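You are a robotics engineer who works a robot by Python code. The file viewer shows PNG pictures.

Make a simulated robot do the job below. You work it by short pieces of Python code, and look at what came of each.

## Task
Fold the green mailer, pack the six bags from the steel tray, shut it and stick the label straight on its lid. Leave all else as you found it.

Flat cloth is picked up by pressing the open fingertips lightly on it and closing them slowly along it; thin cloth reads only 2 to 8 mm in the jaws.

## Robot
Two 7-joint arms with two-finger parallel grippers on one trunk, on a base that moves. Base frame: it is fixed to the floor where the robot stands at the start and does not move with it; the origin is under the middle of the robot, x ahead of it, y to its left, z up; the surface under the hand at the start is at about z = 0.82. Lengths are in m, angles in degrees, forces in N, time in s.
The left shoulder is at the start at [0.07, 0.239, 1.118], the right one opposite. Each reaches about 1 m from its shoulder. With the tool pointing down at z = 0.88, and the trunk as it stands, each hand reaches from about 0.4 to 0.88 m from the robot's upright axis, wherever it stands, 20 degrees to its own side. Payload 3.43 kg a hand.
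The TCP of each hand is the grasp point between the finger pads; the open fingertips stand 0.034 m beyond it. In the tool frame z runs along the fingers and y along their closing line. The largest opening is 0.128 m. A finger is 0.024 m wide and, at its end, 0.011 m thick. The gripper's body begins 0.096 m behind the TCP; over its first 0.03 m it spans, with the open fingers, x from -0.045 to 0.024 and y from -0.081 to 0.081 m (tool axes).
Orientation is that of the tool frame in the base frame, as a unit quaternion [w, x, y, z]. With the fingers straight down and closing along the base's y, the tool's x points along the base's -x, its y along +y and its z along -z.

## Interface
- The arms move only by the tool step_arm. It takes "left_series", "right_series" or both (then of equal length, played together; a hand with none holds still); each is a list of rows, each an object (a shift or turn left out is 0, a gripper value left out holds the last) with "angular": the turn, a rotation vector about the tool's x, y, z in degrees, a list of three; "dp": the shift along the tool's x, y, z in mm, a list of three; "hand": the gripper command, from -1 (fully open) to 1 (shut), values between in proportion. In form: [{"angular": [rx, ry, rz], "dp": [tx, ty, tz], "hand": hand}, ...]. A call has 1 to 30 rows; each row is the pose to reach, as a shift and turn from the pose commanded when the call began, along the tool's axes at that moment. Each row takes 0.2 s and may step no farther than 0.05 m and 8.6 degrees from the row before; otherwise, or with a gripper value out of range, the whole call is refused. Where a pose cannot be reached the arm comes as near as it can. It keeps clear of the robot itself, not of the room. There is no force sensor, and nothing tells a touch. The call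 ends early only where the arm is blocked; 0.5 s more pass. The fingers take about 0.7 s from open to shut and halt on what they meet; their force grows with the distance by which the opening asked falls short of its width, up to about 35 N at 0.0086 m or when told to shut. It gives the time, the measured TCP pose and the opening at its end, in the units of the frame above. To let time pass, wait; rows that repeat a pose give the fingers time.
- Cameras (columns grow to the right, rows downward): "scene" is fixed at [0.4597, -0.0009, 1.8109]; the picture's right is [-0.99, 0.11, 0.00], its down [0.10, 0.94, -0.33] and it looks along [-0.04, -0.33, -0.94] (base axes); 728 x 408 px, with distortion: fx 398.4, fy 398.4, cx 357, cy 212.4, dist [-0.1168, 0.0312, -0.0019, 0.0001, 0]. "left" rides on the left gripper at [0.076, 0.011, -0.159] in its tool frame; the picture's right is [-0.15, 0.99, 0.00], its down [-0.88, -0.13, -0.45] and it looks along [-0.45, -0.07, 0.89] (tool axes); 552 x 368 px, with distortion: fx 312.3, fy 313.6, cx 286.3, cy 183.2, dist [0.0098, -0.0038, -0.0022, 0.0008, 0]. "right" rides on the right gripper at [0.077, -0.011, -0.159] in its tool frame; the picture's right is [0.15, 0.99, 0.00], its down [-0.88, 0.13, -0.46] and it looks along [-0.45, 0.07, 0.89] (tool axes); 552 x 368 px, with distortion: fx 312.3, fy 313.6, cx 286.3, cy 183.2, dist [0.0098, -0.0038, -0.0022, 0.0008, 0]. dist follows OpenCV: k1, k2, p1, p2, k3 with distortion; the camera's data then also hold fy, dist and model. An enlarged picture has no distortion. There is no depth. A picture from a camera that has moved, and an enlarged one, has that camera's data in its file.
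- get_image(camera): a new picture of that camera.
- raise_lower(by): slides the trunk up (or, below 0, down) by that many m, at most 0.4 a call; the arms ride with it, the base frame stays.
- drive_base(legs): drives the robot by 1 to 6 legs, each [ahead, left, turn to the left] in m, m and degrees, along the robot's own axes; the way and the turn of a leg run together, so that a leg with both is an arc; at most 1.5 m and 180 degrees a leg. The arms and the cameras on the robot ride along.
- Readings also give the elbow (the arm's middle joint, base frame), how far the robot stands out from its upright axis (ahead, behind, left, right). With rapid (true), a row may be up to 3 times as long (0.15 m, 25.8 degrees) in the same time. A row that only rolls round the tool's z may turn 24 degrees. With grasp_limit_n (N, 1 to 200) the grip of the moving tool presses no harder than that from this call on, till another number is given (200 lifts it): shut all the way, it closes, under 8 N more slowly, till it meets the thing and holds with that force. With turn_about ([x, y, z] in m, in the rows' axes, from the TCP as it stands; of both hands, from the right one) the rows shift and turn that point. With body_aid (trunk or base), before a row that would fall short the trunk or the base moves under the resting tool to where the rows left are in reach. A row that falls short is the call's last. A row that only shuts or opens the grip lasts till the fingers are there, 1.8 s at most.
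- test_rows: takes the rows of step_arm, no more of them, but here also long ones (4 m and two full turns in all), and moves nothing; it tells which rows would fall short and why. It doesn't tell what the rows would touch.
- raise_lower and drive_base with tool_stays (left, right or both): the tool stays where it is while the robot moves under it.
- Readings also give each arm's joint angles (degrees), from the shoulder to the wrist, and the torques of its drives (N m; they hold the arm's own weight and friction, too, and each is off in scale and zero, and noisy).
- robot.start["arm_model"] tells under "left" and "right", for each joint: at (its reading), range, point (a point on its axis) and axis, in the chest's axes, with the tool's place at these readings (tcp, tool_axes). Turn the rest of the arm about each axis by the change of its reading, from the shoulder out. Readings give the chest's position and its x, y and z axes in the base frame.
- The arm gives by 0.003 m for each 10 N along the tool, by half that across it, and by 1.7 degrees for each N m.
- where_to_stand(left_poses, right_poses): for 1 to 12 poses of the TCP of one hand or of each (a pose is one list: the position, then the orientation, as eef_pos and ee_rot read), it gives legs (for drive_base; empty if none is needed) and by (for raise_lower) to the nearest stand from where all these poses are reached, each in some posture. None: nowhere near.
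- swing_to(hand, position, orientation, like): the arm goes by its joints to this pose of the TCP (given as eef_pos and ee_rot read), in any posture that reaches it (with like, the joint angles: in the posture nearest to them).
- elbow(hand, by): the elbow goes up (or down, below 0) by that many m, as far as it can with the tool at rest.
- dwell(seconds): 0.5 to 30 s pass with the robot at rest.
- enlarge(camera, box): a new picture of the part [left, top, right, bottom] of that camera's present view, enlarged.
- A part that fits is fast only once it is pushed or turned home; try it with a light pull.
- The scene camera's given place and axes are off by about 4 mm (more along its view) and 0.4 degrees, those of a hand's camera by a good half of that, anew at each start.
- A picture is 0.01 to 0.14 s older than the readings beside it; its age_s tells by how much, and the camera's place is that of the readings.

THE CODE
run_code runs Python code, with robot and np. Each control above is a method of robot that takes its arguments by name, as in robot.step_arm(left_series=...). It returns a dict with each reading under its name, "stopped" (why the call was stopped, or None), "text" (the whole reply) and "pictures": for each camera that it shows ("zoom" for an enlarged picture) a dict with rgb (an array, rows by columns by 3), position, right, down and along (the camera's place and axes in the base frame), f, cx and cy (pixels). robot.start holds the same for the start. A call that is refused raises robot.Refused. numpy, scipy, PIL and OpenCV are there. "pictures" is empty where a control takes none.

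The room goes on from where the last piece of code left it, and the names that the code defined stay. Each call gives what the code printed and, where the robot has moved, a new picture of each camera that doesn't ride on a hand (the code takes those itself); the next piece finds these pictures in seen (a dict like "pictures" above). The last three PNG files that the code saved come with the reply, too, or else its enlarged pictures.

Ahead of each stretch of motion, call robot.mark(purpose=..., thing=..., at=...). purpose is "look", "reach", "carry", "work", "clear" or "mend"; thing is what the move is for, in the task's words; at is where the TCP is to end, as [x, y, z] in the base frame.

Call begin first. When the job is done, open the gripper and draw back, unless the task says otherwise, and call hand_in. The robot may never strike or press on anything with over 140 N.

Request:
begin()

```text
The code runs in /workdir/runs/start0.
time: 0.0
left_eef_pos: [0.7081, -0.0043, 1.0432]
left_ee_rot: [0.0, 0.0, 1.0, 0.0]
left_finger_gap: 0.1282
left_joint angles: [96.3, 4.4, -72.3, 59.3, -93.9, 108.7, -124.8]
left_joint torques: [24.99, 4.09, 8.29, -0.67, 0.07, -0.2, 0.34]
left_elbow: [0.4932, 0.243, 1.1772]
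right_eef_pos: [0.3176, -0.4739, 1.0693]
right_ee_rot: [0.0, 0.0, 1.0, 0.0]
right_finger_gap: 0.128
right_joint angles: [37.2, 92.2, -0.9, 131.2, -63.1, 115.1, -133.5]
right_joint torques: [7.46, 18.21, 2.69, -2.21, -0.23, -0.19, -0.23]
right_elbow: [0.0869, -0.6678, 1.1509]
trunk travel left (down, up): [-0.599, 0.341]
robot x, y, heading: [-0.0011, -0.0013, 0.1]
stands out: [0.764, 0.299, 0.323, 0.745]
chest position: [0.004, -0.0023, 1.1178]
chest axes: [[1.0, 0.0, -0.0035], [0.0, 1.0, 0.0021], [0.0035, -0.0021, 1.0]]
at 0 s; pictures: scene
```

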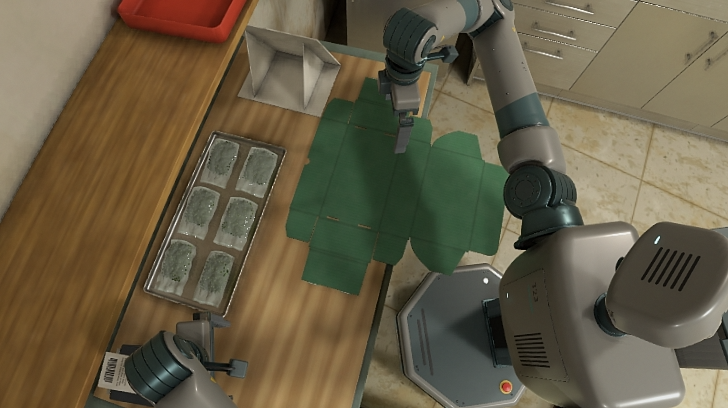

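```python
import numpy as np, cv2
from PIL import Image
print(robot.start.keys())
print(robot.start['text'])
print(robot.start['arm_model'])
p=robot.start['pictures']['scene']
print({k:(v if k!='rgb' else v.shape) for k,v in p.items()})
r=robot.enlarge(camera='scene',box=[270,60,520,310])
print(r['text'])
z=r['pictures']['zoom']
print({k:(v if k!='rgb' else v.shape) for k,v in z.items()})
```

```text
dict_keys(['stopped', 'text', 'time', 'left_eef_pos', 'left_ee_rot', 'left_finger_gap', 'left_joint angles', 'left_joint torques', 'left_elbow', 'right_eef_pos', 'right_ee_rot', 'right_finger_gap', 'right_joint angles', 'right_joint torques', 'right_elbow', 'trunk travel left (down, up)', 'robot x, y, heading', 'stands out', 'chest position', 'chest axes', 'pictures', 'arm_model'])
time: 0.0
left_eef_pos: [0.7081, -0.0043, 1.0432]
left_ee_rot: [0.0, 0.0, 1.0, 0.0]
left_finger_gap: 0.1282
left_joint angles: [96.3, 4.4, -72.3, 59.3, -93.9, 108.7, -124.8]
left_joint torques: [24.99, 4.09, 8.29, -0.67, 0.07, -0.2, 0.34]
left_elbow: [0.4932, 0.243, 1.1772]
right_eef_pos: [0.3176, -0.4739, 1.0693]
right_ee_rot: [0.0, 0.0, 1.0, 0.0]
right_finger_gap: 0.128
right_joint angles: [37.2, 92.2, -0.9, 131.2, -63.1, 115.1, -133.5]
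right_joint torques: [7.46, 18.21, 2.69, -2.21, -0.23, -0.19, -0.23]
right_elbow: [0.0869, -0.6678, 1.1509]
trunk travel left (down, up): [-0.599, 0.341]
robot x, y, heading: [-0.0011, -0.0013, 0.1]
stands out: [0.764, 0.299, 0.323, 0.745]
chest position: [0.004, -0.0023, 1.1178]
chest axes: [[1.0, 0.0, -0.0035], [0.0, 1.0, 0.0021], [0.0035, -0.0021, 1.0]]
{'left': {'at': [96.33, 4.44, -72.33, 59.3, -93.95, 108.67, -124.75], 'range': [[-66.0, 170.0], [-23.0, 147.0], [-147.0, 147.0], [2.0, 144.0], [-164.0, 164.0], [-115.0, 115.0], [-172.0, 172.0]], 'point': [[0.0661, 0.1656, 0.0003], [0.0661, 0.2417, 0.0001], [0.1934, 0.2517, 0.0146], [0.4917, 0.244, 0.0588], [0.577, 0.1784, 0.0919], [0.7003, 0.0006, 0.1665], [0.7007, 0.0005, 0.1115]], 'axis': [[0.0, -1.0, 0.0021], [-0.1137, 0.002, 0.9935], [-0.9905, -0.0777, -0.1132], [0.1317, -0.3046, -0.9433], [-0.5391, 0.7766, -0.326], [0.8209, 0.5711, 0.0031], [-0.0061, 0.0033, 1.0]], 'slides': [False, False, False, False, False, False, False], 'tcp': [0.7018, -0.0002, -0.0695], 'tool_axes': [[-1.0, -0.0014, -0.0061], [-0.0013, 1.0, -0.0034], [0.0061, -0.0033, -1.0]]}, 'right': {'at': [37.22, 92.22, -0.93, 131.17, -63.1, 115.06, -133.53], 'range': [[-66.0, 170.0], [-23.0, 147.0], [-147.0, 147.0], [2.0, 144.0], [-164.0, 164.0], [-115.0, 115.0], [-172.0, 172.0]], 'point': [[0.0661, -0.161, 0.0009], [0.0661, -0.2371, 0.0011], [0.0631, -0.3656, 0.0053], [0.0823, -0.6652, 0.0346], [0.1658, -0.6188, 0.094], [0.3079, -0.4682, 0.1915], [0.3083, -0.4683, 0.1365]], 'axis': [[0.0, -1.0, 0.0021], [-0.7942, -0.0012, -0.6077], [-0.0236, -0.9992, 0.0329], [-0.5942, 0.0405, 0.8033], [0.6207, 0.6582, 0.426], [-0.725, 0.6887, -0.0077], [0.0075, -0.0034, -1.0]], 'slides': [False, False, False, False, False, False, False], 'tcp': [0.3097, -0.4689, -0.0445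], 'tool_axes': [[-1.0, -0.0001, -0.0075], [-0.0001, 1.0, -0.0034], [0.0075, -0.0034, -1.0]]}}
{'position': array([ 4.5970e-01, -9.0000e-04,  1.8109e+00]), 'right': array([-0.9938,  0.1108,  0.    ]), 'down': array([ 0.1047,  0.9384, -0.3293]), 'along': array([-0.0365, -0.3272, -0.9442]), 'f': 398.4, 'cx': 357.0, 'cy': 212.4, 'fy': 398.4, 'dist': array([-1.168e-01,  3.120e-02, -1.900e-03,  1.000e-04,  0.000e+00]), 'model': 'radial', 'age_s': 0.109, 'rgb': (408, 728, 3)}
1.58 times; it has an f, cx and cy of its own
{'position': array([ 4.5970e-01, -9.0000e-04,  1.8109e+00]), 'right': array([-0.9938,  0.1108,  0.    ]), 'down': array([ 0.1047,  0.9384, -0.3293]), 'along': array([-0.0365, -0.3272, -0.9442]), 'f': 631.0, 'cx': 300.7, 'cy': 249.4, 'age_s': 0.109, 'rgb': (409, 728, 3)}
at 0 s; pictures: 002_zoom.png
```

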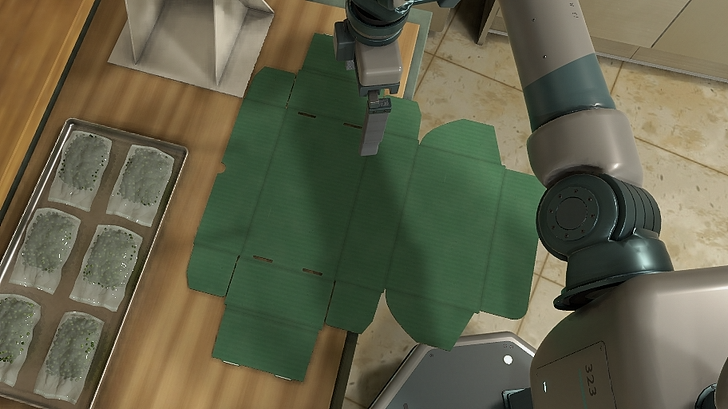

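```python
Z={}
def zoom(cam,box,name=None):
    r=robot.enlarge(camera=cam,box=box); z=r['pictures']['zoom']
    if name: Z[name]=z
    print(name,r['text'],z['f'],z['cx'],z['cy'],z['rgb'].shape)
    return z
zoom('scene',[270,190,430,300],'a');zoom('scene',[290,70,450,180],'b');zoom('scene',[220,15,370,125],'c')
```

```text
a 3.67 times; it has an f, cx and cy of its own 1463.2 390.1 82.6 (409, 728, 3)
b 3.63 times; it has an f, cx and cy of its own 1445.2 315.4 526.3 (409, 728, 3)
c 3.48 times; it has an f, cx and cy of its own 1387.5 589.1 714.2 (409, 728, 3)
at 0 s; pictures: 003_zoom.png, 004_zoom.png, 005_zoom.png
```

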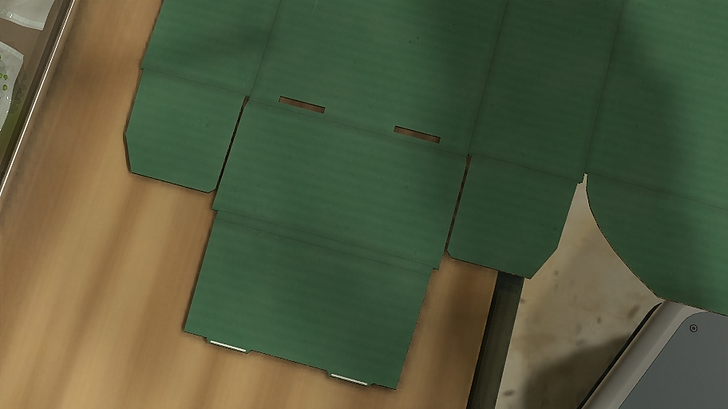

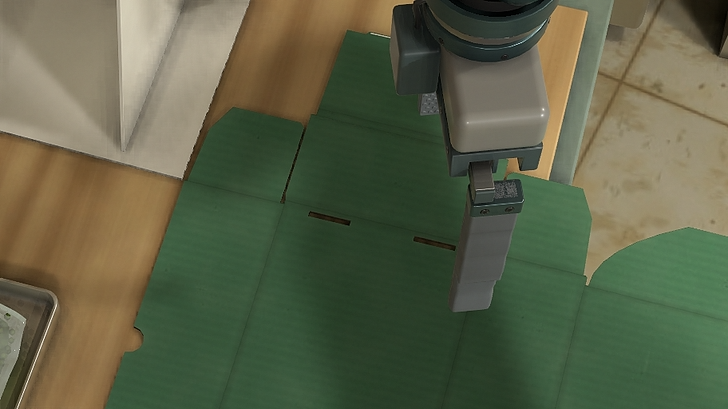

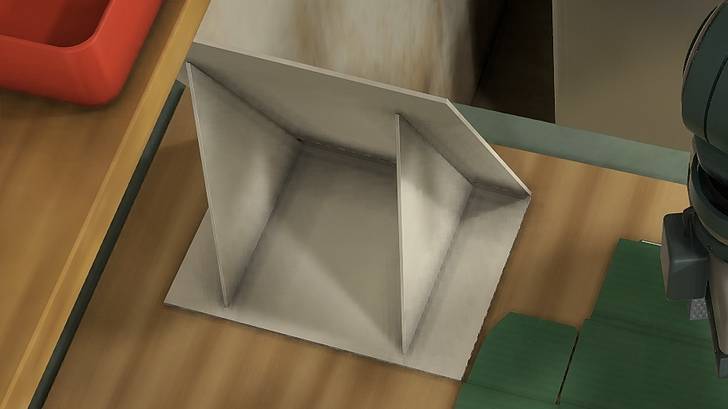

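```python
zoom('scene',[380,120,530,280],'d');zoom('scene',[120,120,310,330],'e');zoom('scene',[70,320,220,408],'f')
```

```text
d 2.49 times; it has an f, cx and cy of its own 990.9 114.3 235.5 (409, 728, 3)
e 1.85 times; it has an f, cx and cy of its own 737.7 638.7 178.4 (409, 728, 3)
f 3.95 times; it has an f, cx and cy of its own 1572.2 1257.6 -435.3 (409, 728, 3)
at 0 s; pictures: 006_zoom.png, 007_zoom.png, 008_zoom.png
```

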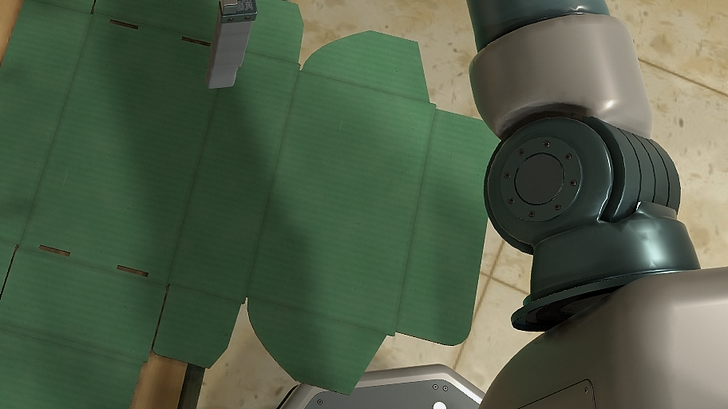

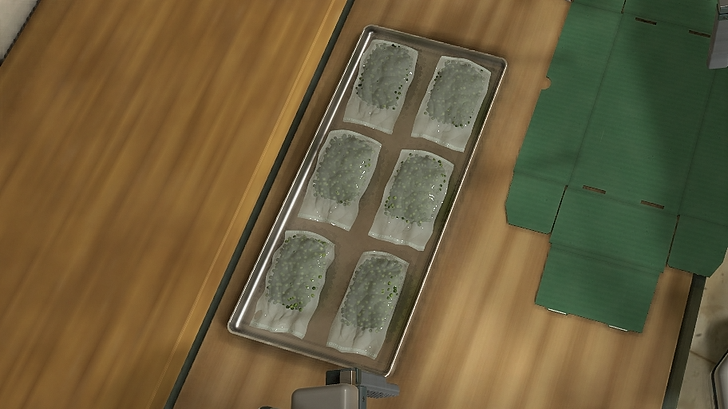

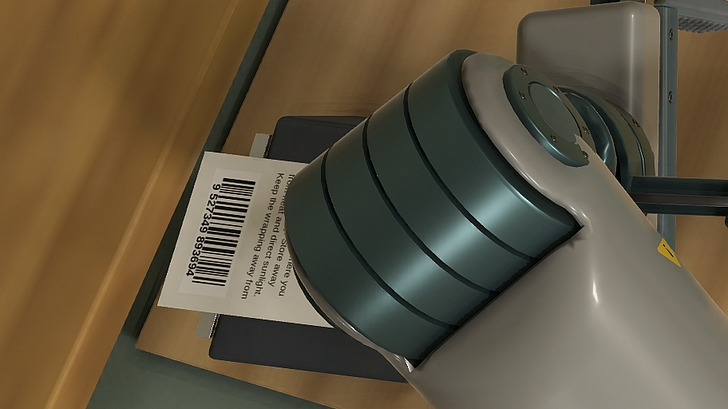

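```python
def img(cam,name=None,save=True):
    r=robot.get_image(camera=cam); p=r['pictures'][cam]
    if name: Z[name]=p
    if save: Image.fromarray(p['rgb']).save(f'{name or cam}.png')
    return p
L0=img('left','L0');R0=img('right','R0')
print({k:(v if k!='rgb' else v.shape) for k,v in L0.items()})
print({k:(v if k!='rgb' else v.shape) for k,v in R0.items()})
```

```text
{'position': array([0.6317, 0.0059, 1.2019]), 'right': array([1.451e-01, 9.894e-01, 1.000e-04]), 'down': array([ 0.8811, -0.1293,  0.4551]), 'along': array([ 0.4503, -0.0659, -0.8904]), 'f': 312.3, 'cx': 286.3, 'cy': 183.2, 'fy': 313.6, 'dist': array([ 0.0098, -0.0038, -0.0022,  0.0008,  0.    ]), 'model': 'radial', 'age_s': 0.098, 'rgb': (368, 552, 3)}
{'position': array([ 0.2408, -0.4832,  1.2289]), 'right': array([-0.1465,  0.9892, -0.    ]), 'down': array([0.8797, 0.1302, 0.4574]), 'along': array([ 0.4525,  0.0669, -0.8892]), 'f': 312.3, 'cx': 286.3, 'cy': 183.2, 'fy': 313.6, 'dist': array([ 0.0098, -0.0038, -0.0022,  0.0008,  0.    ]), 'model': 'radial', 'age_s': 0.093, 'rgb': (368, 552, 3)}
at 0 s; pictures: L0.png, R0.png
```

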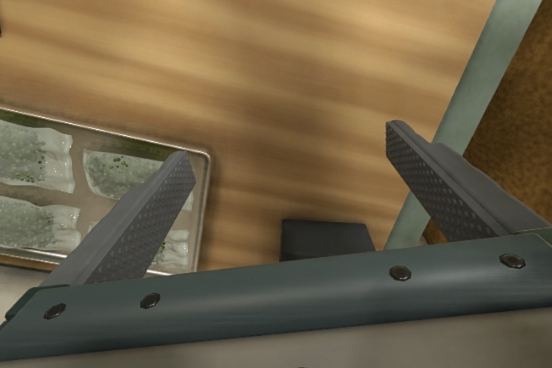

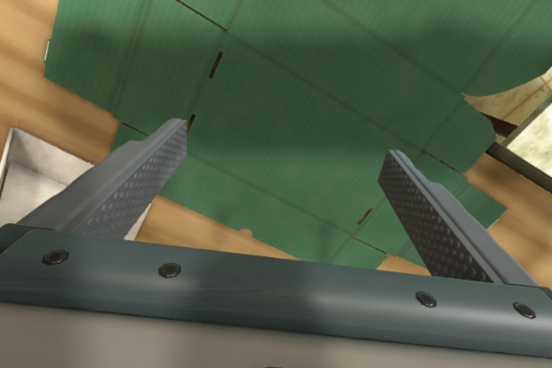

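```python
def camR(p): return np.array([p['right'],p['down'],p['along']],float)
def proj(p,X):
    X=np.atleast_2d(np.asarray(X,float)); c=(X-p['position'])@camR(p).T
    x=c[:,0]/c[:,2]; y=c[:,1]/c[:,2]
    if 'dist' in p and p['dist'] is not None:
        k1,k2,p1,p2,k3=p['dist']; r2=x*x+y*y; d=1+k1*r2+k2*r2*r2+k3*r2**3
        x,y=x*d+2*p1*x*y+p2*(r2+2*x*x), y*d+p1*(r2+2*y*y)+2*p2*x*y
    return np.stack([p['f']*x+p['cx'],p.get('fy',p['f'])*y+p['cy']],1)
def ray(p,uv):
    K=np.array([[p['f'],0,p['cx']],[0,p.get('fy',p['f']),p['cy']],[0,0,1.]])
    d=np.array(p['dist'],float) if 'dist' in p else np.zeros(5)
    n=cv2.undistortPointsIter(np.array(uv,float).reshape(-1,1,2),K,d,None,None,(cv2.TERM_CRITERIA_COUNT,50,1e-9)).reshape(-1,2) if hasattr(cv2,'undistortPointsIter') else cv2.undistortPoints(np.array(uv,float).reshape(-1,1,2),K,d).reshape(-1,2)
    v=np.c_[n,np.ones(len(n))]@camR(p); return v/np.linalg.norm(v,axis=1)[:,None]
def onz(p,uv,z):
    v=ray(p,uv); t=(z-p['position'][2])/v[:,2]; return p['position']+v*t[:,None]
def tri(obs):
    A=np.zeros((3,3));b=np.zeros(3)
    for p,uv in obs:
        v=ray(p,uv)[0]; M=np.eye(3)-np.outer(v,v); A+=M; b+=M@p['position']
    X=np.linalg.solve(A,b)
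    res=[np.linalg.norm(np.cross(X-p['position'],ray(p,uv)[0])) for p,uv in obs]
    return X,np.round(np.array(res)*1000,1)
np.set_printoptions(precision=4,suppress=True,linewidth=160)
def ortho(ps,x0,x1,y0,y1,z,res=0.001):
    # image: up=+x, left=+y
    xs=np.arange(x1,x0,-res); ys=np.arange(y1,y0,-res)
    X,Y=np.meshgrid(xs,ys,indexing='ij'); P=np.stack([X.ravel(),Y.ravel(),np.full(X.size,z)],1)
    out=np.zeros(X.shape+(3,),np.uint8)
    for p in ps:
        uv=proj(p,P).astype(np.float32); u=uv[:,0].reshape(X.shape); v=uv[:,1].reshape(X.shape)
        h,w=p['rgb'].shape[:2]; m=(u>1)&(u<w-2)&(v>1)&(v<h-2)
        o=cv2.remap(p['rgb'],u,v,cv2.INTER_LINEAR); out[m]=o[m]
    return out
def grid(o,x1,y1,res,step=0.05):
    o=o.copy(); h,w=o.shape[:2]
    for x in np.arange(np.floor(x1/step)*step,x1-h*res,-step):
        r=int(round((x1-x)/res)); cv2.line(o,(0,r),(12,r),(255,255,0),1); cv2.putText(o,f'{x:.2f}',(14,r+4),0,0.4,(255,255,0),1)
    for y in np.arange(np.floor(y1/step)*step,y1-w*res,-step):
        c=int(round((y1-y)/res)); cv2.line(o,(c,0),(c,12),(255,255,0),1); cv2.putText(o,f'{y:.2f}',(c-18,24),0,0.4,(255,255,0),1)
    return o
S0=robot.start['pictures']['scene']
o=ortho([S0]+[Z[k] for k in 'edfcab'],0.0,1.2,-1.0,0.3,0.82,0.001)
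Image.fromarray(grid(o,1.2,0.3,0.001,0.1)).save('ortho.png')
```

```text
at 0 s; pictures: ortho.png
```

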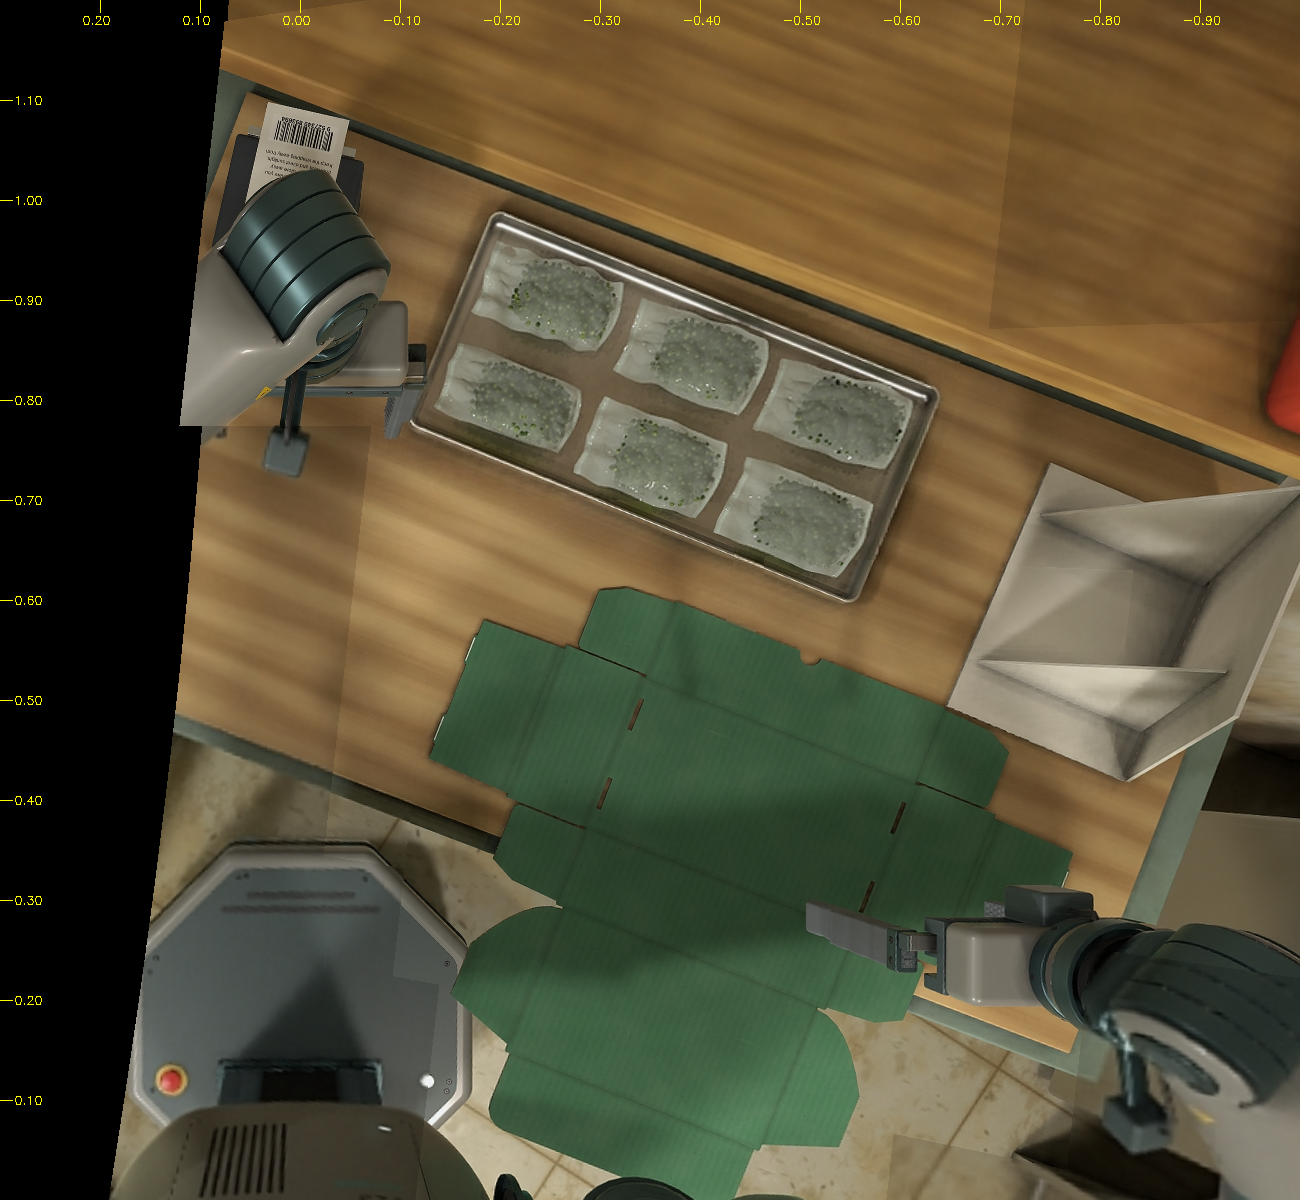

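```python
zoom('right',[20,0,260,160],'ra');zoom('right',[310,120,550,280],'rb');zoom('right',[0,100,300,280],'rc')
```

```text
ra 2.31 times; it has an f, cx and cy of its own 721.0 612.5 421.2 (372, 552, 3)
rb 2.32 times; it has an f, cx and cy of its own 723.2 -54.9 147.0 (372, 552, 3)
rc 1.84 times; it has an f, cx and cy of its own 575.7 526.6 173.0 (372, 552, 3)
at 0 s; pictures: 011_zoom.png, 012_zoom.png, 013_zoom.png
```

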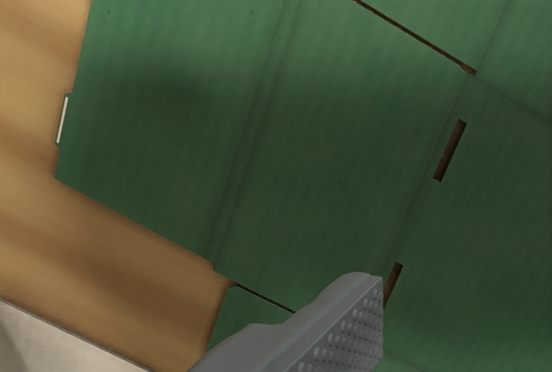

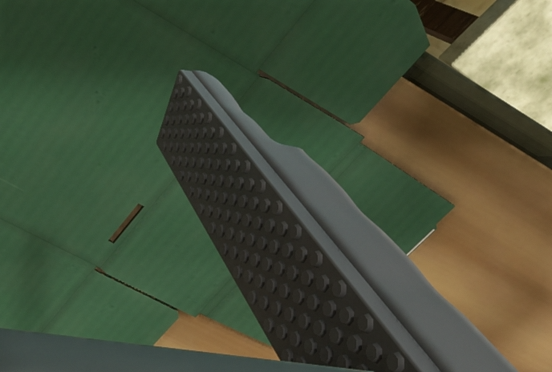

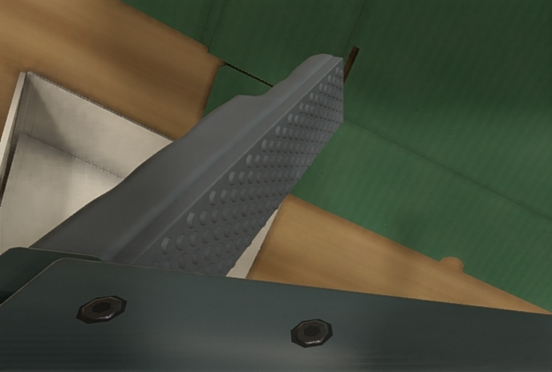

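```python
for o in [[(Z['a'],(302,104)),(Z['rb'],(126,223))],[(Z['b'],(414,239)),(Z['ra'],(437,180))],[(Z['b'],(347,31)),(Z['ra'],(55,179))],[(Z['a'],(397,388)),(Z['rb'],(454,206))],[(Z['b'],(143,339)),(Z['rc'],(452,257))],[(Z['a'],(247,97)),(Z['rb'],(96,268))],[(Z['a'],(469,155)),(Z['rb'],(260,74))]]:
    print(tri(o))
tiles=[]
for (cx,cy) in [(x,y) for x in range(280,520,80) for y in range(60,300,50)]:
    tiles.append(robot.enlarge(camera='scene',box=[cx,cy,cx+110,cy+62])['pictures']['zoom'])
print(len(tiles),tiles[0]['f'])
```

```text
(array([ 0.4834, -0.3295,  0.8314]), array([2.6, 2.6]))
(array([ 0.3178, -0.5693,  0.822 ]), array([1.7, 1.7]))
(array([ 0.3473, -0.775 ,  0.817 ]), array([1., 1.]))
(array([ 0.4386, -0.1258,  0.8341]), array([2.8, 2.8]))
(array([ 0.5341, -0.5043,  0.8275]), array([0.6, 0.6]))
(array([ 0.522 , -0.3396,  0.8302]), array([2.2, 2.2]))
(array([ 0.3706, -0.2793,  0.8328]), array([3., 3.]))
15 2527.6
at 0 s; pictures: 026_zoom.png, 027_zoom.png, 028_zoom.png
```

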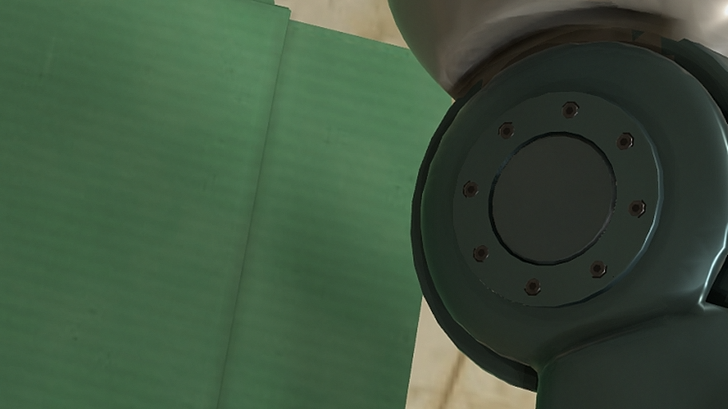

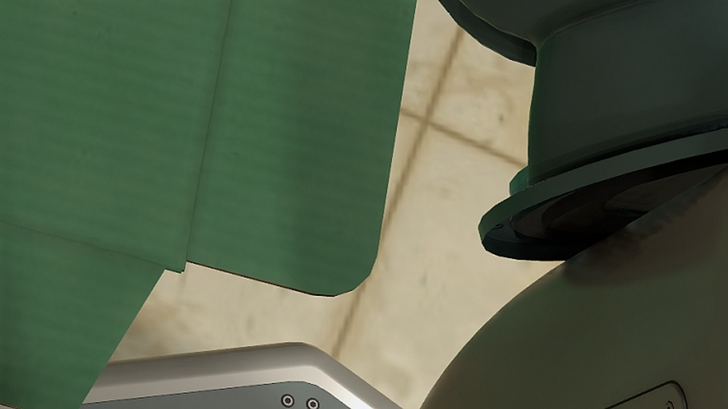

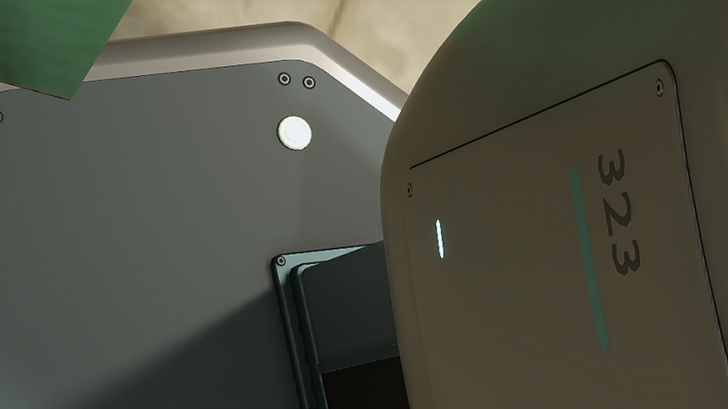

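```python
pa=onz(Z['a'],[(247,97),(469,155)],0.823); pb=onz(Z['b'],[(283,203)],0.823)
print(pa,pb)
d=pa[0]-pb[0]; TH=np.arctan2(d[1],d[0])-np.pi/2; print(np.degrees(TH))
def setT(th,org):
    global TH,U,V,O,RT
    TH=th; U=np.array([np.cos(th),np.sin(th),0]); V=np.array([-np.sin(th),np.cos(th),0]); O=np.array([org[0],org[1],0.]); RT=np.stack([U,V,[0,0,1]],1)
def W(p): return O+np.asarray(p,float)@RT.T
def T(p): return (np.asarray(p,float)-O)@RT
setT(TH,(pa[1]+pb[0])/2)
print(O,U,V)
def orthoT(ps,u0,u1,v0,v1,z,res=0.001,step=0.05,gain=1.0):
    us=np.arange(u1,u0,-res); vs=np.arange(v1,v0,-res)
    A,B=np.meshgrid(us,vs,indexing='ij'); P=W(np.stack([A.ravel(),B.ravel(),np.full(A.size,z)],1))
    out=np.zeros(A.shape+(3,),np.uint8)
    for p in ps:
        uv=proj(p,P).astype(np.float32); u=uv[:,0].reshape(A.shape); v=uv[:,1].reshape(A.shape)
        dep=((P-p['position'])@p['along']).reshape(A.shape)
        h,w=p['rgb'].shape[:2]; m=(u>1)&(u<w-2)&(v>1)&(v<h-2)&(dep>0)
        o=cv2.remap(p['rgb'],u,v,cv2.INTER_CUBIC); out[m]=o[m]
    out=np.clip(out*gain,0,255).astype(np.uint8)
    return grid(out,u1,v1,res,step)
Image.fromarray(orthoT([S0]+[Z[k] for k in 'edfcab']+tiles,-0.45,0.25,-0.4,0.4,0.823,0.0005,gain=1.5)).save('ortho.png')
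```

```text
[[ 0.5241 -0.3437  0.823 ]
 [ 0.3724 -0.2835  0.823 ]] [[ 0.417  -0.6133  0.823 ]]
-21.66725417883742
[ 0.3947 -0.4484  0.    ] [ 0.9293 -0.3692  0.    ] [0.3692 0.9293 0.    ]
at 0 s; pictures: ortho.png
```

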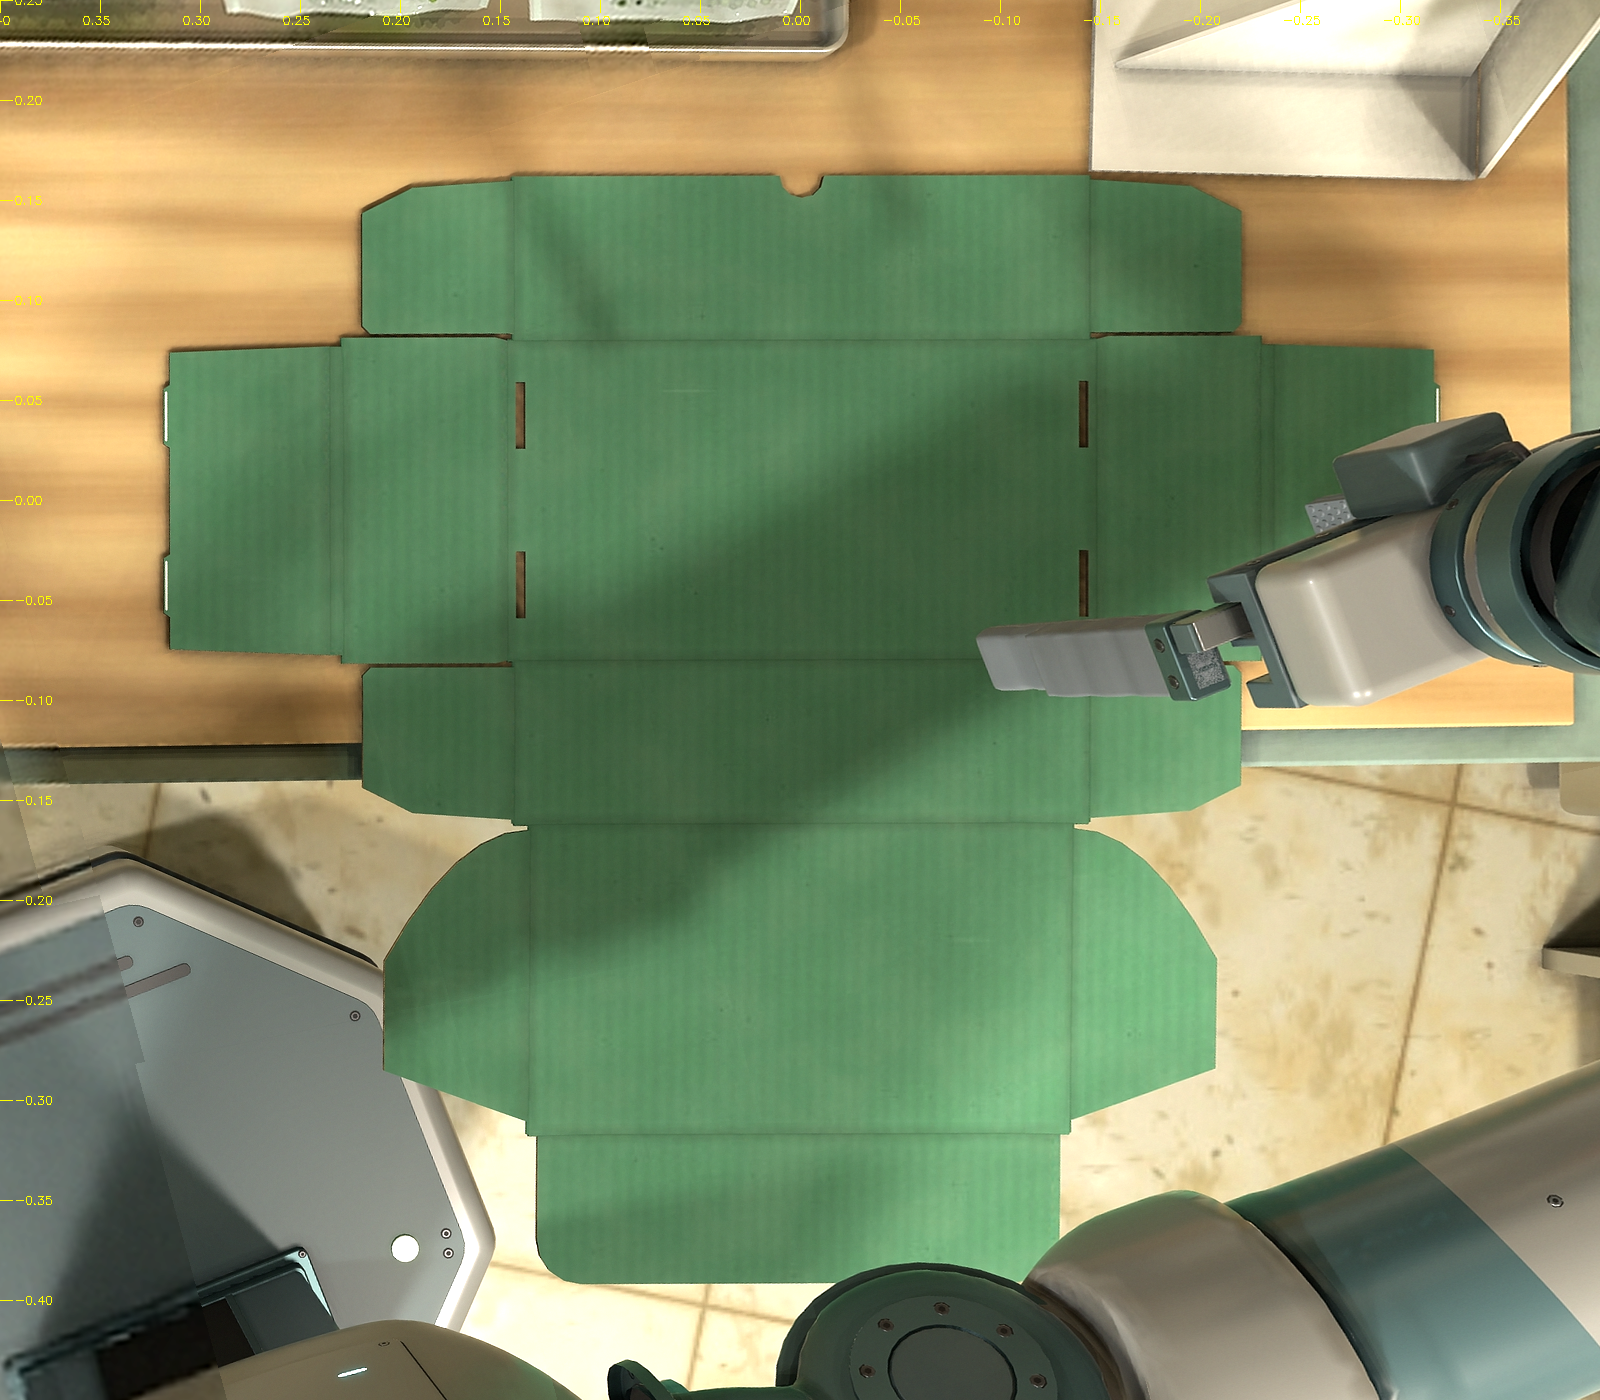

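```python
Image.fromarray(orthoT([S0],-1.8,0.8,-1.8,1.0,0.0,0.0025,step=0.2)).save('floor.png')
z1=zoom('scene',[400,0,728,185],'g'); Image.fromarray(z1['rgb']).save('g.png')
z1=zoom('scene',[480,200,728,408],'h'); Image.fromarray(z1['rgb']).save('h.png')
print(T([0,0,0]),T(S0['position']))
```

```text
g 1.97 times; it has an f, cx and cy of its own 784.7 -84.6 462.6 (409, 728, 3)
h 1.76 times; it has an f, cx and cy of its own 701.7 -10.2 22.2 (409, 728, 3)
[-0.5323  0.271   0.    ] [-0.1048  0.4399  1.8109]
at 0 s; pictures: floor.png, g.png, h.png
```

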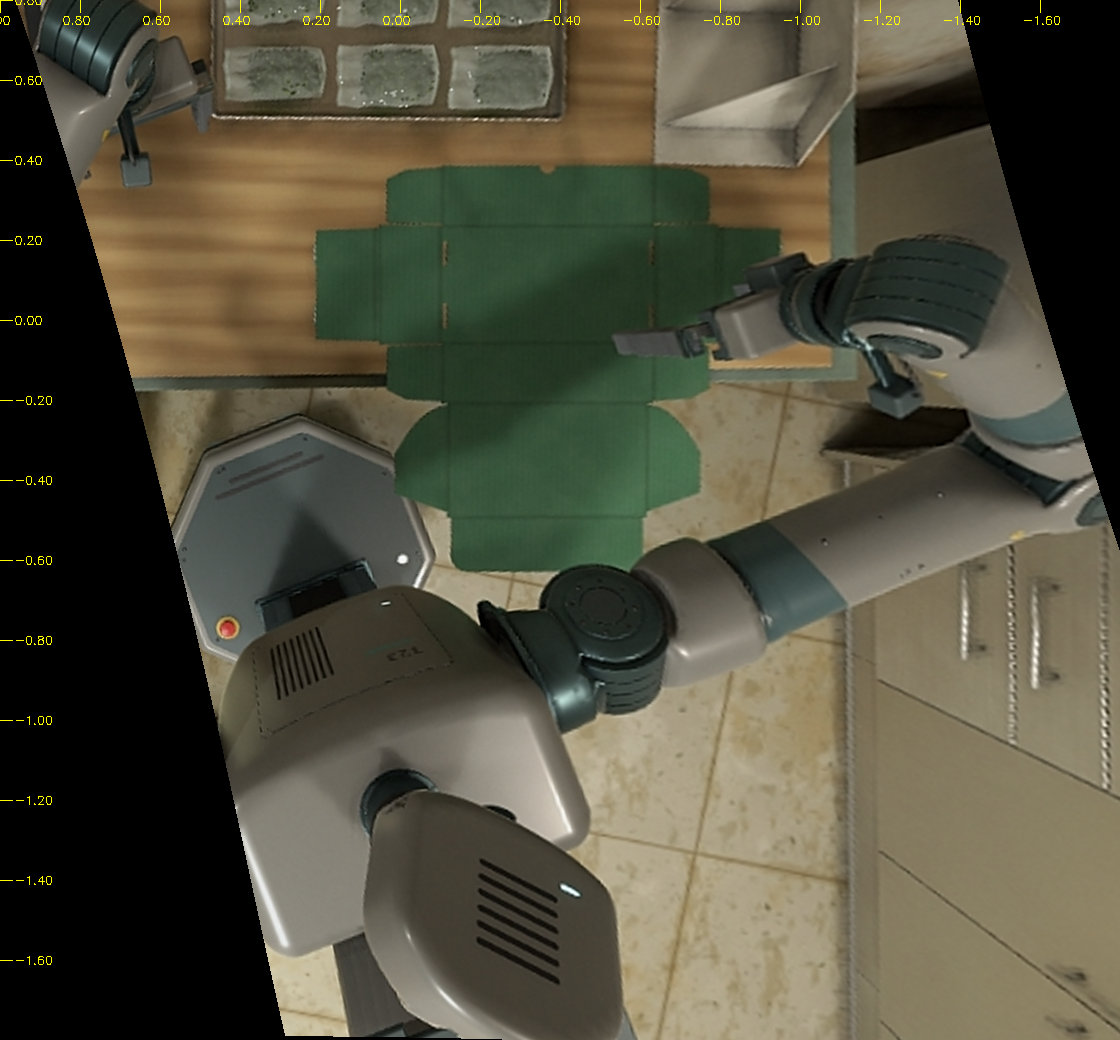

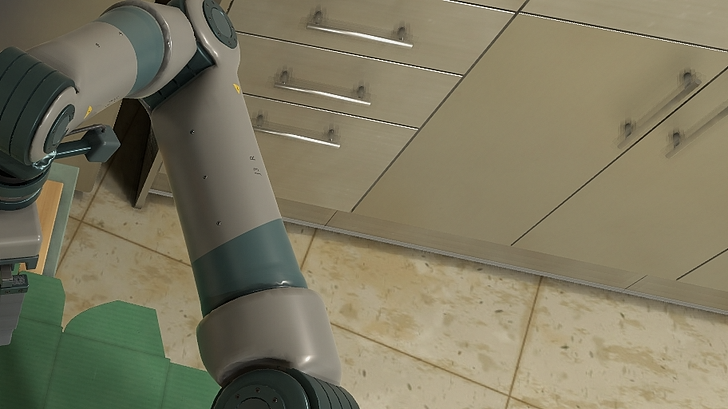

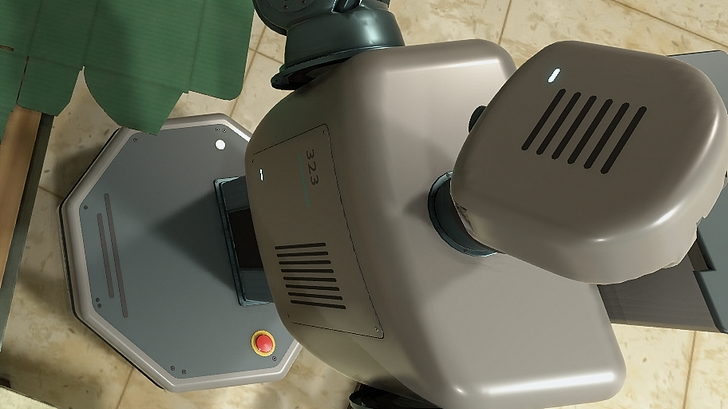

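```python
from scipy.spatial.transform import Rotation as Rot, Slerp
AM=robot.start['arm_model']
def q2R(q): return Rot.from_quat([q[1],q[2],q[3],q[0]]).as_matrix()
def R2q(R):
    q=Rot.from_matrix(R).as_quat(); return [float(q[3]),float(q[0]),float(q[1]),float(q[2])]
def rv(ax,deg): 
    ax=np.asarray(ax,float); return Rot.from_rotvec(ax/np.linalg.norm(ax)*np.radians(deg)).as_matrix()
def rod(a,t):
    K=np.array([[0,-a[2],a[1]],[a[2],0,-a[0]],[-a[1],a[0],0]]); return np.eye(3)+np.sin(t)*K+(1-np.cos(t))*K@K
MD={}
for h in ('left','right'):
    m=AM[h]; ax=np.array(m['axis']); ax/=np.linalg.norm(ax,axis=1)[:,None]
    Rt=np.array(m['tool_axes']).T; u_,_,v_=np.linalg.svd(Rt)
    MD[h]=dict(at=np.array(m['at']),rng=np.array(m['range']),pt=np.array(m['point']),ax=ax,tcp=np.array(m['tcp']),R=u_@v_)
def fk(h,q):
    m=MD[h]; R=np.eye(3); t=np.zeros(3); P=[];A=[]
    for i in range(7):
        P.append(R@m['pt'][i]+t); A.append(R@m['ax'][i])
        Ri=rod(m['ax'][i],np.radians(q[i]-m['at'][i])); ti=m['pt'][i]-Ri@m['pt'][i]
        t=R@ti+t; R=R@Ri
    return R@m['tcp']+t,R@m['R'],np.array(P),np.array(A)
def ik(h,p,R,q0,it=80,wn=0.0):
    m=MD[h]; q=np.array(q0,float); lo,hi=m['rng'].T
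    for k in range(it):
        pp,RR,P,A=fk(h,q); e=np.r_[p-pp,0.3*Rot.from_matrix(R@RR.T).as_rotvec()]
        if np.linalg.norm(e)<2e-5 and (wn==0 or k>25): break
        J=np.vstack([np.cross(A,pp-P).T,0.3*A.T])
        free=np.ones(7)
        for _ in range(2):
            Jf=J*free; Ji=Jf.T@np.linalg.inv(Jf@Jf.T+1e-4*np.eye(6)); dq=Ji@e
            if wn and k<it-10:
                g=-((q-(lo+hi)/2)/((hi-lo)/2))**5*wn; dq+=(np.eye(7)-Ji@Jf)@(g*free)
            free=np.where(((q<=lo+1e-6)&(dq<0))|((q>=hi-1e-6)&(dq>0)),0,free)
        dq=np.degrees(dq); s=np.abs(dq).max()
        if s>12: dq*=12/s
        q=np.clip(q+dq,lo,hi)
    pp,RR,P,A=fk(h,q)
    return q,np.linalg.norm(p-pp),np.degrees(Rot.from_matrix(R@RR.T).magnitude()),P
for h in ('left','right'):
    p,R,P,A=fk(h,robot.start[h+'_joint angles']); Rc=np.array(robot.start['chest axes']).T
    print(h,Rc@p+robot.start['chest position'],robot.start[h+'_eef_pos'],np.linalg.norm(P[3]-P[1]),np.linalg.norm(P[5]-P[3]),np.linalg.norm(p-P[5]))
def Rzx(z,x):
    z=np.array(z,float); z/=np.linalg.norm(z); x=np.array(x,float); x-=z*(x@z); x/=np.linalg.norm(x); return np.stack([x,np.cross(z,x),z],1)
def RD(yaw=0,tu=0,tv=0):
    # table-frame orientation: down, tool x at -u turned by yaw about up; then hand leaned toward +u by tu and toward +v by tv (deg)
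    R=rv([0,0,1],yaw)@np.diag([-1.,1,-1])
    return rv([1,0,0],-tv)@rv([0,1,0],tu)@R
def survey(stand,zc,cases):
    for name,h,p,R in cases:
        pc=np.array(p)-np.array([stand[0]+0.004,stand[1],zc]); best=None
        q0=MD[h]['at'].copy() if h=='right' else MD['right']['at'].copy()
        for d7 in (0,120,240):
            q1=q0.copy(); q1[6]+=d7
            q,ep,er,P=ik(h,pc,R,q1,wn=0.3)
            if best is None or ep+er/200<best[1]+best[2]/200-1e-4: best=(q,ep,er,P)
        q,ep,er,P=best
        print(f'{name:14s}{h[0]}',np.round(q).astype(int),f'{ep*1000:.0f}mm {er:.0f}deg','elbow',np.round(P[3]+[stand[0],stand[1],zc],2))
cases=[('hold','left',[-0.03,0.08,0.855],RD(0,0,25)),('front0','right',[0.17,-0.03,0.855],RD(-90,0,0)),('front0b','right',[0.17,-0.03,0.855],RD(90,0,0)),('side','right',[0,-0.3,0.855],RD(0,0,0)),('side180','right',[0,-0.15,0.9],RD(180,0,0)),('sideL180','left',[0,0.15,0.9],RD(180,0,0)),('bag far','left',[0.39,0.42,0.86],RD(90)),('bag far r','right',[0.39,0.08,0.86],RD(90)),('label','left',[0.48,0.66,0.95],RD(0)),('back','right',[-0.14,-0.2,0.83],RD(0,0,-60))]
for st,zc in [((-0.56,0.0),1.118),((-0.56,0.0),1.3),((-0.5,0.0),1.3)]:
    print(st,zc); survey(st,zc,cases)
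```

```text
left [ 0.7051 -0.0029  1.0456] [0.7081, -0.0043, 1.0432] 0.42963512260910464 0.338166836003389 0.23600612277868713
right [ 0.3134 -0.4711  1.0711] [0.3176, -0.4739, 1.0693] 0.4297142055300491 0.33811532056385735 0.2360079024014372
(-0.56, 0.0) 1.118
hold          l [ -66  147   49  117  -71   33 -114] 8mm 1deg elbow [-0.15  0.45  1.25]
front0        r [-66 147  56 102 -75  50 -30] 146mm 17deg elbow [-0.15 -0.45  1.26]
front0b       r [-66 147  56 102 -75  50 150] 146mm 17deg elbow [-0.15 -0.45  1.26]
side          r [ -57  139   36  111  -74   54 -127] 0mm 0deg elbow [-0.2  -0.5   1.28]
side180       r [-66 147  60 111 -76  67  70] 8mm 1deg elbow [-0.15 -0.45  1.26]
sideL180      l [-66 147  60 112 -76  67  71] 10mm 1deg elbow [-0.15  0.45  1.26]
bag far       l [-66 147  34  61 -50  49 -80] 150mm 18deg elbow [-0.15  0.46  1.24]
bag far r     r [-66 147  56  90 -67  39 135] 317mm 32deg elbow [-0.15 -0.45  1.26]
label         l [-66 147  23  40 -40  50 171] 213mm 27deg elbow [-0.15  0.46  1.24]
back          r [   8   51  -11  124  -75   72 -144] 0mm 0deg elbow [-0.42 -0.57  0.85]
(-0.56, 0.0) 1.3
hold          l [  57   38  -82  106 -107   63 -116] 0mm 0deg elbow [-0.19  0.48  1.11]
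front0        r [-66 147  39 105 -76  31 -32] 231mm 19deg elbow [-0.15 -0.45  1.43]
front0b       r [-66 147  40 109 -88  32 160] 231mm 20deg elbow [-0.15 -0.45  1.43]
side          r [  71   50  -96  102 -107   73 -125] 0mm 0deg elbow [-0.21 -0.54  1.2 ]
side180       r [-66 147  36 117 -89  38  74] 85mm 8deg elbow [-0.15 -0.45  1.43]
sideL180      l [-66 147  36 117 -89  38  74] 87mm 8deg elbow [-0.15  0.46  1.43]
bag far       l [-66 147  21  75 -53  30 -72] 230mm 20deg elbow [-0.15  0.47  1.42]
bag far r     r [-66 147  46 100 -85  29 153] 394mm 30deg elbow [-0.15 -0.45  1.43]
label         l [-66 147  11  55 -32  34 172] 269mm 26deg elbow [-0.15  0.47  1.42]
back          r [   0   41  -17  105  -83   71 -168] 0mm 0deg elbow [-0.46 -0.51  0.97]
(-0.5, 0.0) 1.3
hold          l [  57   41  -86  116 -113   61 -106] 0mm 0deg elbow [-0.14  0.5   1.11]
front0        r [-66 147  40 114 -92  33 -14] 210mm 18deg elbow [-0.09 -0.45  1.43]
front0b       r [-66 147  39 110 -80  32 153] 209mm 18deg elbow [-0.09 -0.45  1.43]
side          r [  67   55  -95  113 -112   74 -118] 0mm 0deg elbow [-0.18 -0.57  1.19]
side180       r [-66 147  35 124 -97  38  84] 73mm 7deg elbow [-0.09 -0.45  1.43]
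sideL180      l [-66 147  35 124 -97  38  84] 75mm 7deg elbow [-0.09  0.46  1.43]
bag far       l [-66 147  20  77 -51  30 -74] 191mm 17deg elbow [-0.09  0.47  1.42]
bag far r     r [-66 147  46 103 -85  29 156] 362mm 28deg elbow [-0.09 -0.45  1.43]
label         l [-66 147   8  56 -30  36 170] 226mm 23deg elbow [-0.09  0.47  1.42]
back          r [ -10   43  -13  112  -84   68 -169] 0mm 0deg elbow [-0.46 -0.52  0.98]
at 0 s; pictures: none, as the robot has not moved
```

```python
def survey(stand,zc,cases):
    for name,h,p,R in cases:
        pc=np.array(p)-np.array([stand[0]+0.004,stand[1],zc]); best=None
        for q7 in (-120,0,120):
            q,ep,er,P=ik(h,pc,R,[70,30,-75,95,-100,80,q7],wn=0.1)
            if best is None or ep+er/200<best[1]+best[2]/200-1e-4: best=(q,ep,er,P)
        q,ep,er,P=best
        print(f'{name:14s}{h[0]}',np.round(q).astype(int),f'{ep*1000:.0f}mm {er:.0f}deg','elbow',np.round(P[3]+[stand[0],stand[1],zc],2))
for st,zc in [((-0.56,0.0),1.118),((-0.56,0.0),1.3),((-0.5,0.0),1.3)]:
    print(st,zc); survey(st,zc,cases)
for y in (-150,-90,-45,0,45,90,135,180):
    survey((-0.54,0),1.3,[(f'yaw{y}','right',[0.0,-0.15,0.9],RD(y)),(f'yaw{y}','left',[0.0,0.15,0.9],RD(y))])
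```

```text
(-0.56, 0.0) 1.118
hold          l [  73   40  -76  116  -93   74 -106] 0mm 0deg elbow [-0.16  0.49  1.02]
front0        r [ 86   9 -86  62 -95  91 -38] 0mm 0deg elbow [-0.07 -0.28  1.09]
front0b       r [ 89   9 -93  62 -89  86 142] 0mm 0deg elbow [-0.07 -0.28  1.11]
side          r [  85   54  -88  111  -93   89 -123] 0mm 0deg elbow [-0.22 -0.56  1.1 ]
side180       r [ 91  36 -88 110 -89  92  74] 0mm 0deg elbow [-0.13 -0.46  1.13]
sideL180      l [ 91  36 -89 110 -89  92  74] 0mm 0deg elbow [-0.13  0.46  1.12]
bag far       l [ 87  15 -83   8 -98  83 -97] 106mm 6deg elbow [-0.07  0.32  1.1 ]
bag far r     r [  87  -19  -81    2 -103   82  110] 147mm 6deg elbow [-0.1  -0.07  1.1 ]
label         l [  93   23  -79    2 -107   84  150] 254mm 14deg elbow [-0.09  0.38  1.15]
back          r [  16   63  -29  124  -68   57 -150] 0mm 0deg elbow [-0.41 -0.61  0.93]
(-0.56, 0.0) 1.3
hold          l [  57   38  -82  106 -107   63 -116] 0mm 0deg elbow [-0.19  0.48  1.11]
front0        r [  70    5  -85   50 -107   80  -45] 0mm 0deg elbow [-0.09 -0.24  1.16]
front0b       r [  71    5  -87   50 -105   79  136] 0mm 0deg elbow [-0.09 -0.24  1.17]
side          r [  66   50  -90  102 -109   76 -126] 0mm 0deg elbow [-0.22 -0.54  1.18]
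side180       r [  70   35  -88  105 -108   85   70] 0mm 0deg elbow [-0.14 -0.45  1.18]
sideL180      l [  70   34  -89  105 -108   85   71] 0mm 0deg elbow [-0.14  0.46  1.18]
bag far       l [ 74  14 -82   7 -96  71 -97] 137mm 5deg elbow [-0.08  0.31  1.19]
bag far r     r [  74  -19  -83    2 -106   70  111] 176mm 6deg elbow [-0.11 -0.07  1.2 ]
label         l [  81   23  -77    2 -104   75  150] 267mm 13deg elbow [-0.09  0.38  1.24]
back          r [   0   43  -19  105  -81   69 -169] 0mm 0deg elbow [-0.46 -0.52  0.98]
(-0.5, 0.0) 1.3
hold          l [  54   41  -82  116 -114   63 -107] 0mm 0deg elbow [-0.15  0.5   1.1 ]
front0        r [  69   12  -86   69 -109   82  -32] 0mm 0deg elbow [-0.04 -0.29  1.15]
front0b       r [  68   12  -85   69 -110   83  148] 0mm 0deg elbow [-0.04 -0.29  1.15]
side          r [  63   55  -89  113 -113   77 -119] 0mm 0deg elbow [-0.19 -0.57  1.18]
side180       r [  68   38  -89  116 -111   86   79] 0mm 0deg elbow [-0.1  -0.47  1.17]
sideL180      l [  68   37  -89  116 -111   87   79] 0mm 0deg elbow [-0.1   0.47  1.17]
bag far       l [ 74  15 -84   7 -94  72 -98] 86mm 3deg elbow [-0.03  0.32  1.19]
bag far r     r [  74  -20  -83    2 -106   72  113] 125mm 4deg elbow [-0.06 -0.06  1.19]
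label         l [  81   24  -76    2 -105   76  152] 217mm 10deg elbow [-0.03  0.39  1.24]
back          r [  -9   45  -16  112  -82   65 -169] 0mm 0deg elbow [-0.45 -0.54  0.99]
yaw-150       r [  66   36  -83  108 -111   89   42] 0mm 0deg elbow [-0.14 -0.46  1.15]
yaw-150       l [  67   35  -85  108 -110   88  103] 0mm 0deg elbow [-0.13  0.46  1.16]
yaw-90        r [  67   36  -86  108 -110   87  -17] 0mm 0deg elbow [-0.13 -0.46  1.16]
yaw-90        l [  63   35  -79  108 -113   92  161] 0mm 0deg elbow [-0.14  0.46  1.14]
yaw-45        r [  70   36  -90  108 -109   84  -61] 0mm 0deg elbow [-0.13 -0.46  1.18]
yaw-45        l [  81   34 -105  108 -103   74 -148] 0mm 0deg elbow [-0.11  0.46  1.24]
yaw0          r [  73   36  -94  108 -107   82 -106] 0mm 0deg elbow [-0.12 -0.46  1.19]
yaw0          l [  73   35  -94  108 -107   82 -105] 0mm 0deg elbow [-0.12  0.46  1.19]
yaw45         r [  81   35 -105  108 -104   74 -148] 0mm 0deg elbow [-0.11 -0.46  1.24]
yaw45         l [  71   35  -90  108 -108   84  -61] 0mm 0deg elbow [-0.13  0.46  1.18]
yaw90         r [  62   35  -79  108 -113   92  161] 0mm 0deg elbow [-0.14 -0.46  1.14]
yaw90         l [  68   35  -86  108 -110   87  -17] 0mm 0deg elbow [-0.13  0.46  1.16]
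yaw135        r [  65   36  -83  108 -111   89  117] 0mm 0deg elbow [-0.14 -0.46  1.15]
yaw135        l [  66   35  -84  108 -111   89   27] 0mm 0deg elbow [-0.13  0.46  1.15]
yaw180        r [  69   36  -88  108 -109   85   73] 0mm 0deg elbow [-0.13 -0.46  1.17]
yaw180        l [  70   35  -89  108 -109   85   74] 0mm 0deg elbow [-0.13  0.46  1.17]
at 0 s; pictures: none, as the robot has not moved
```

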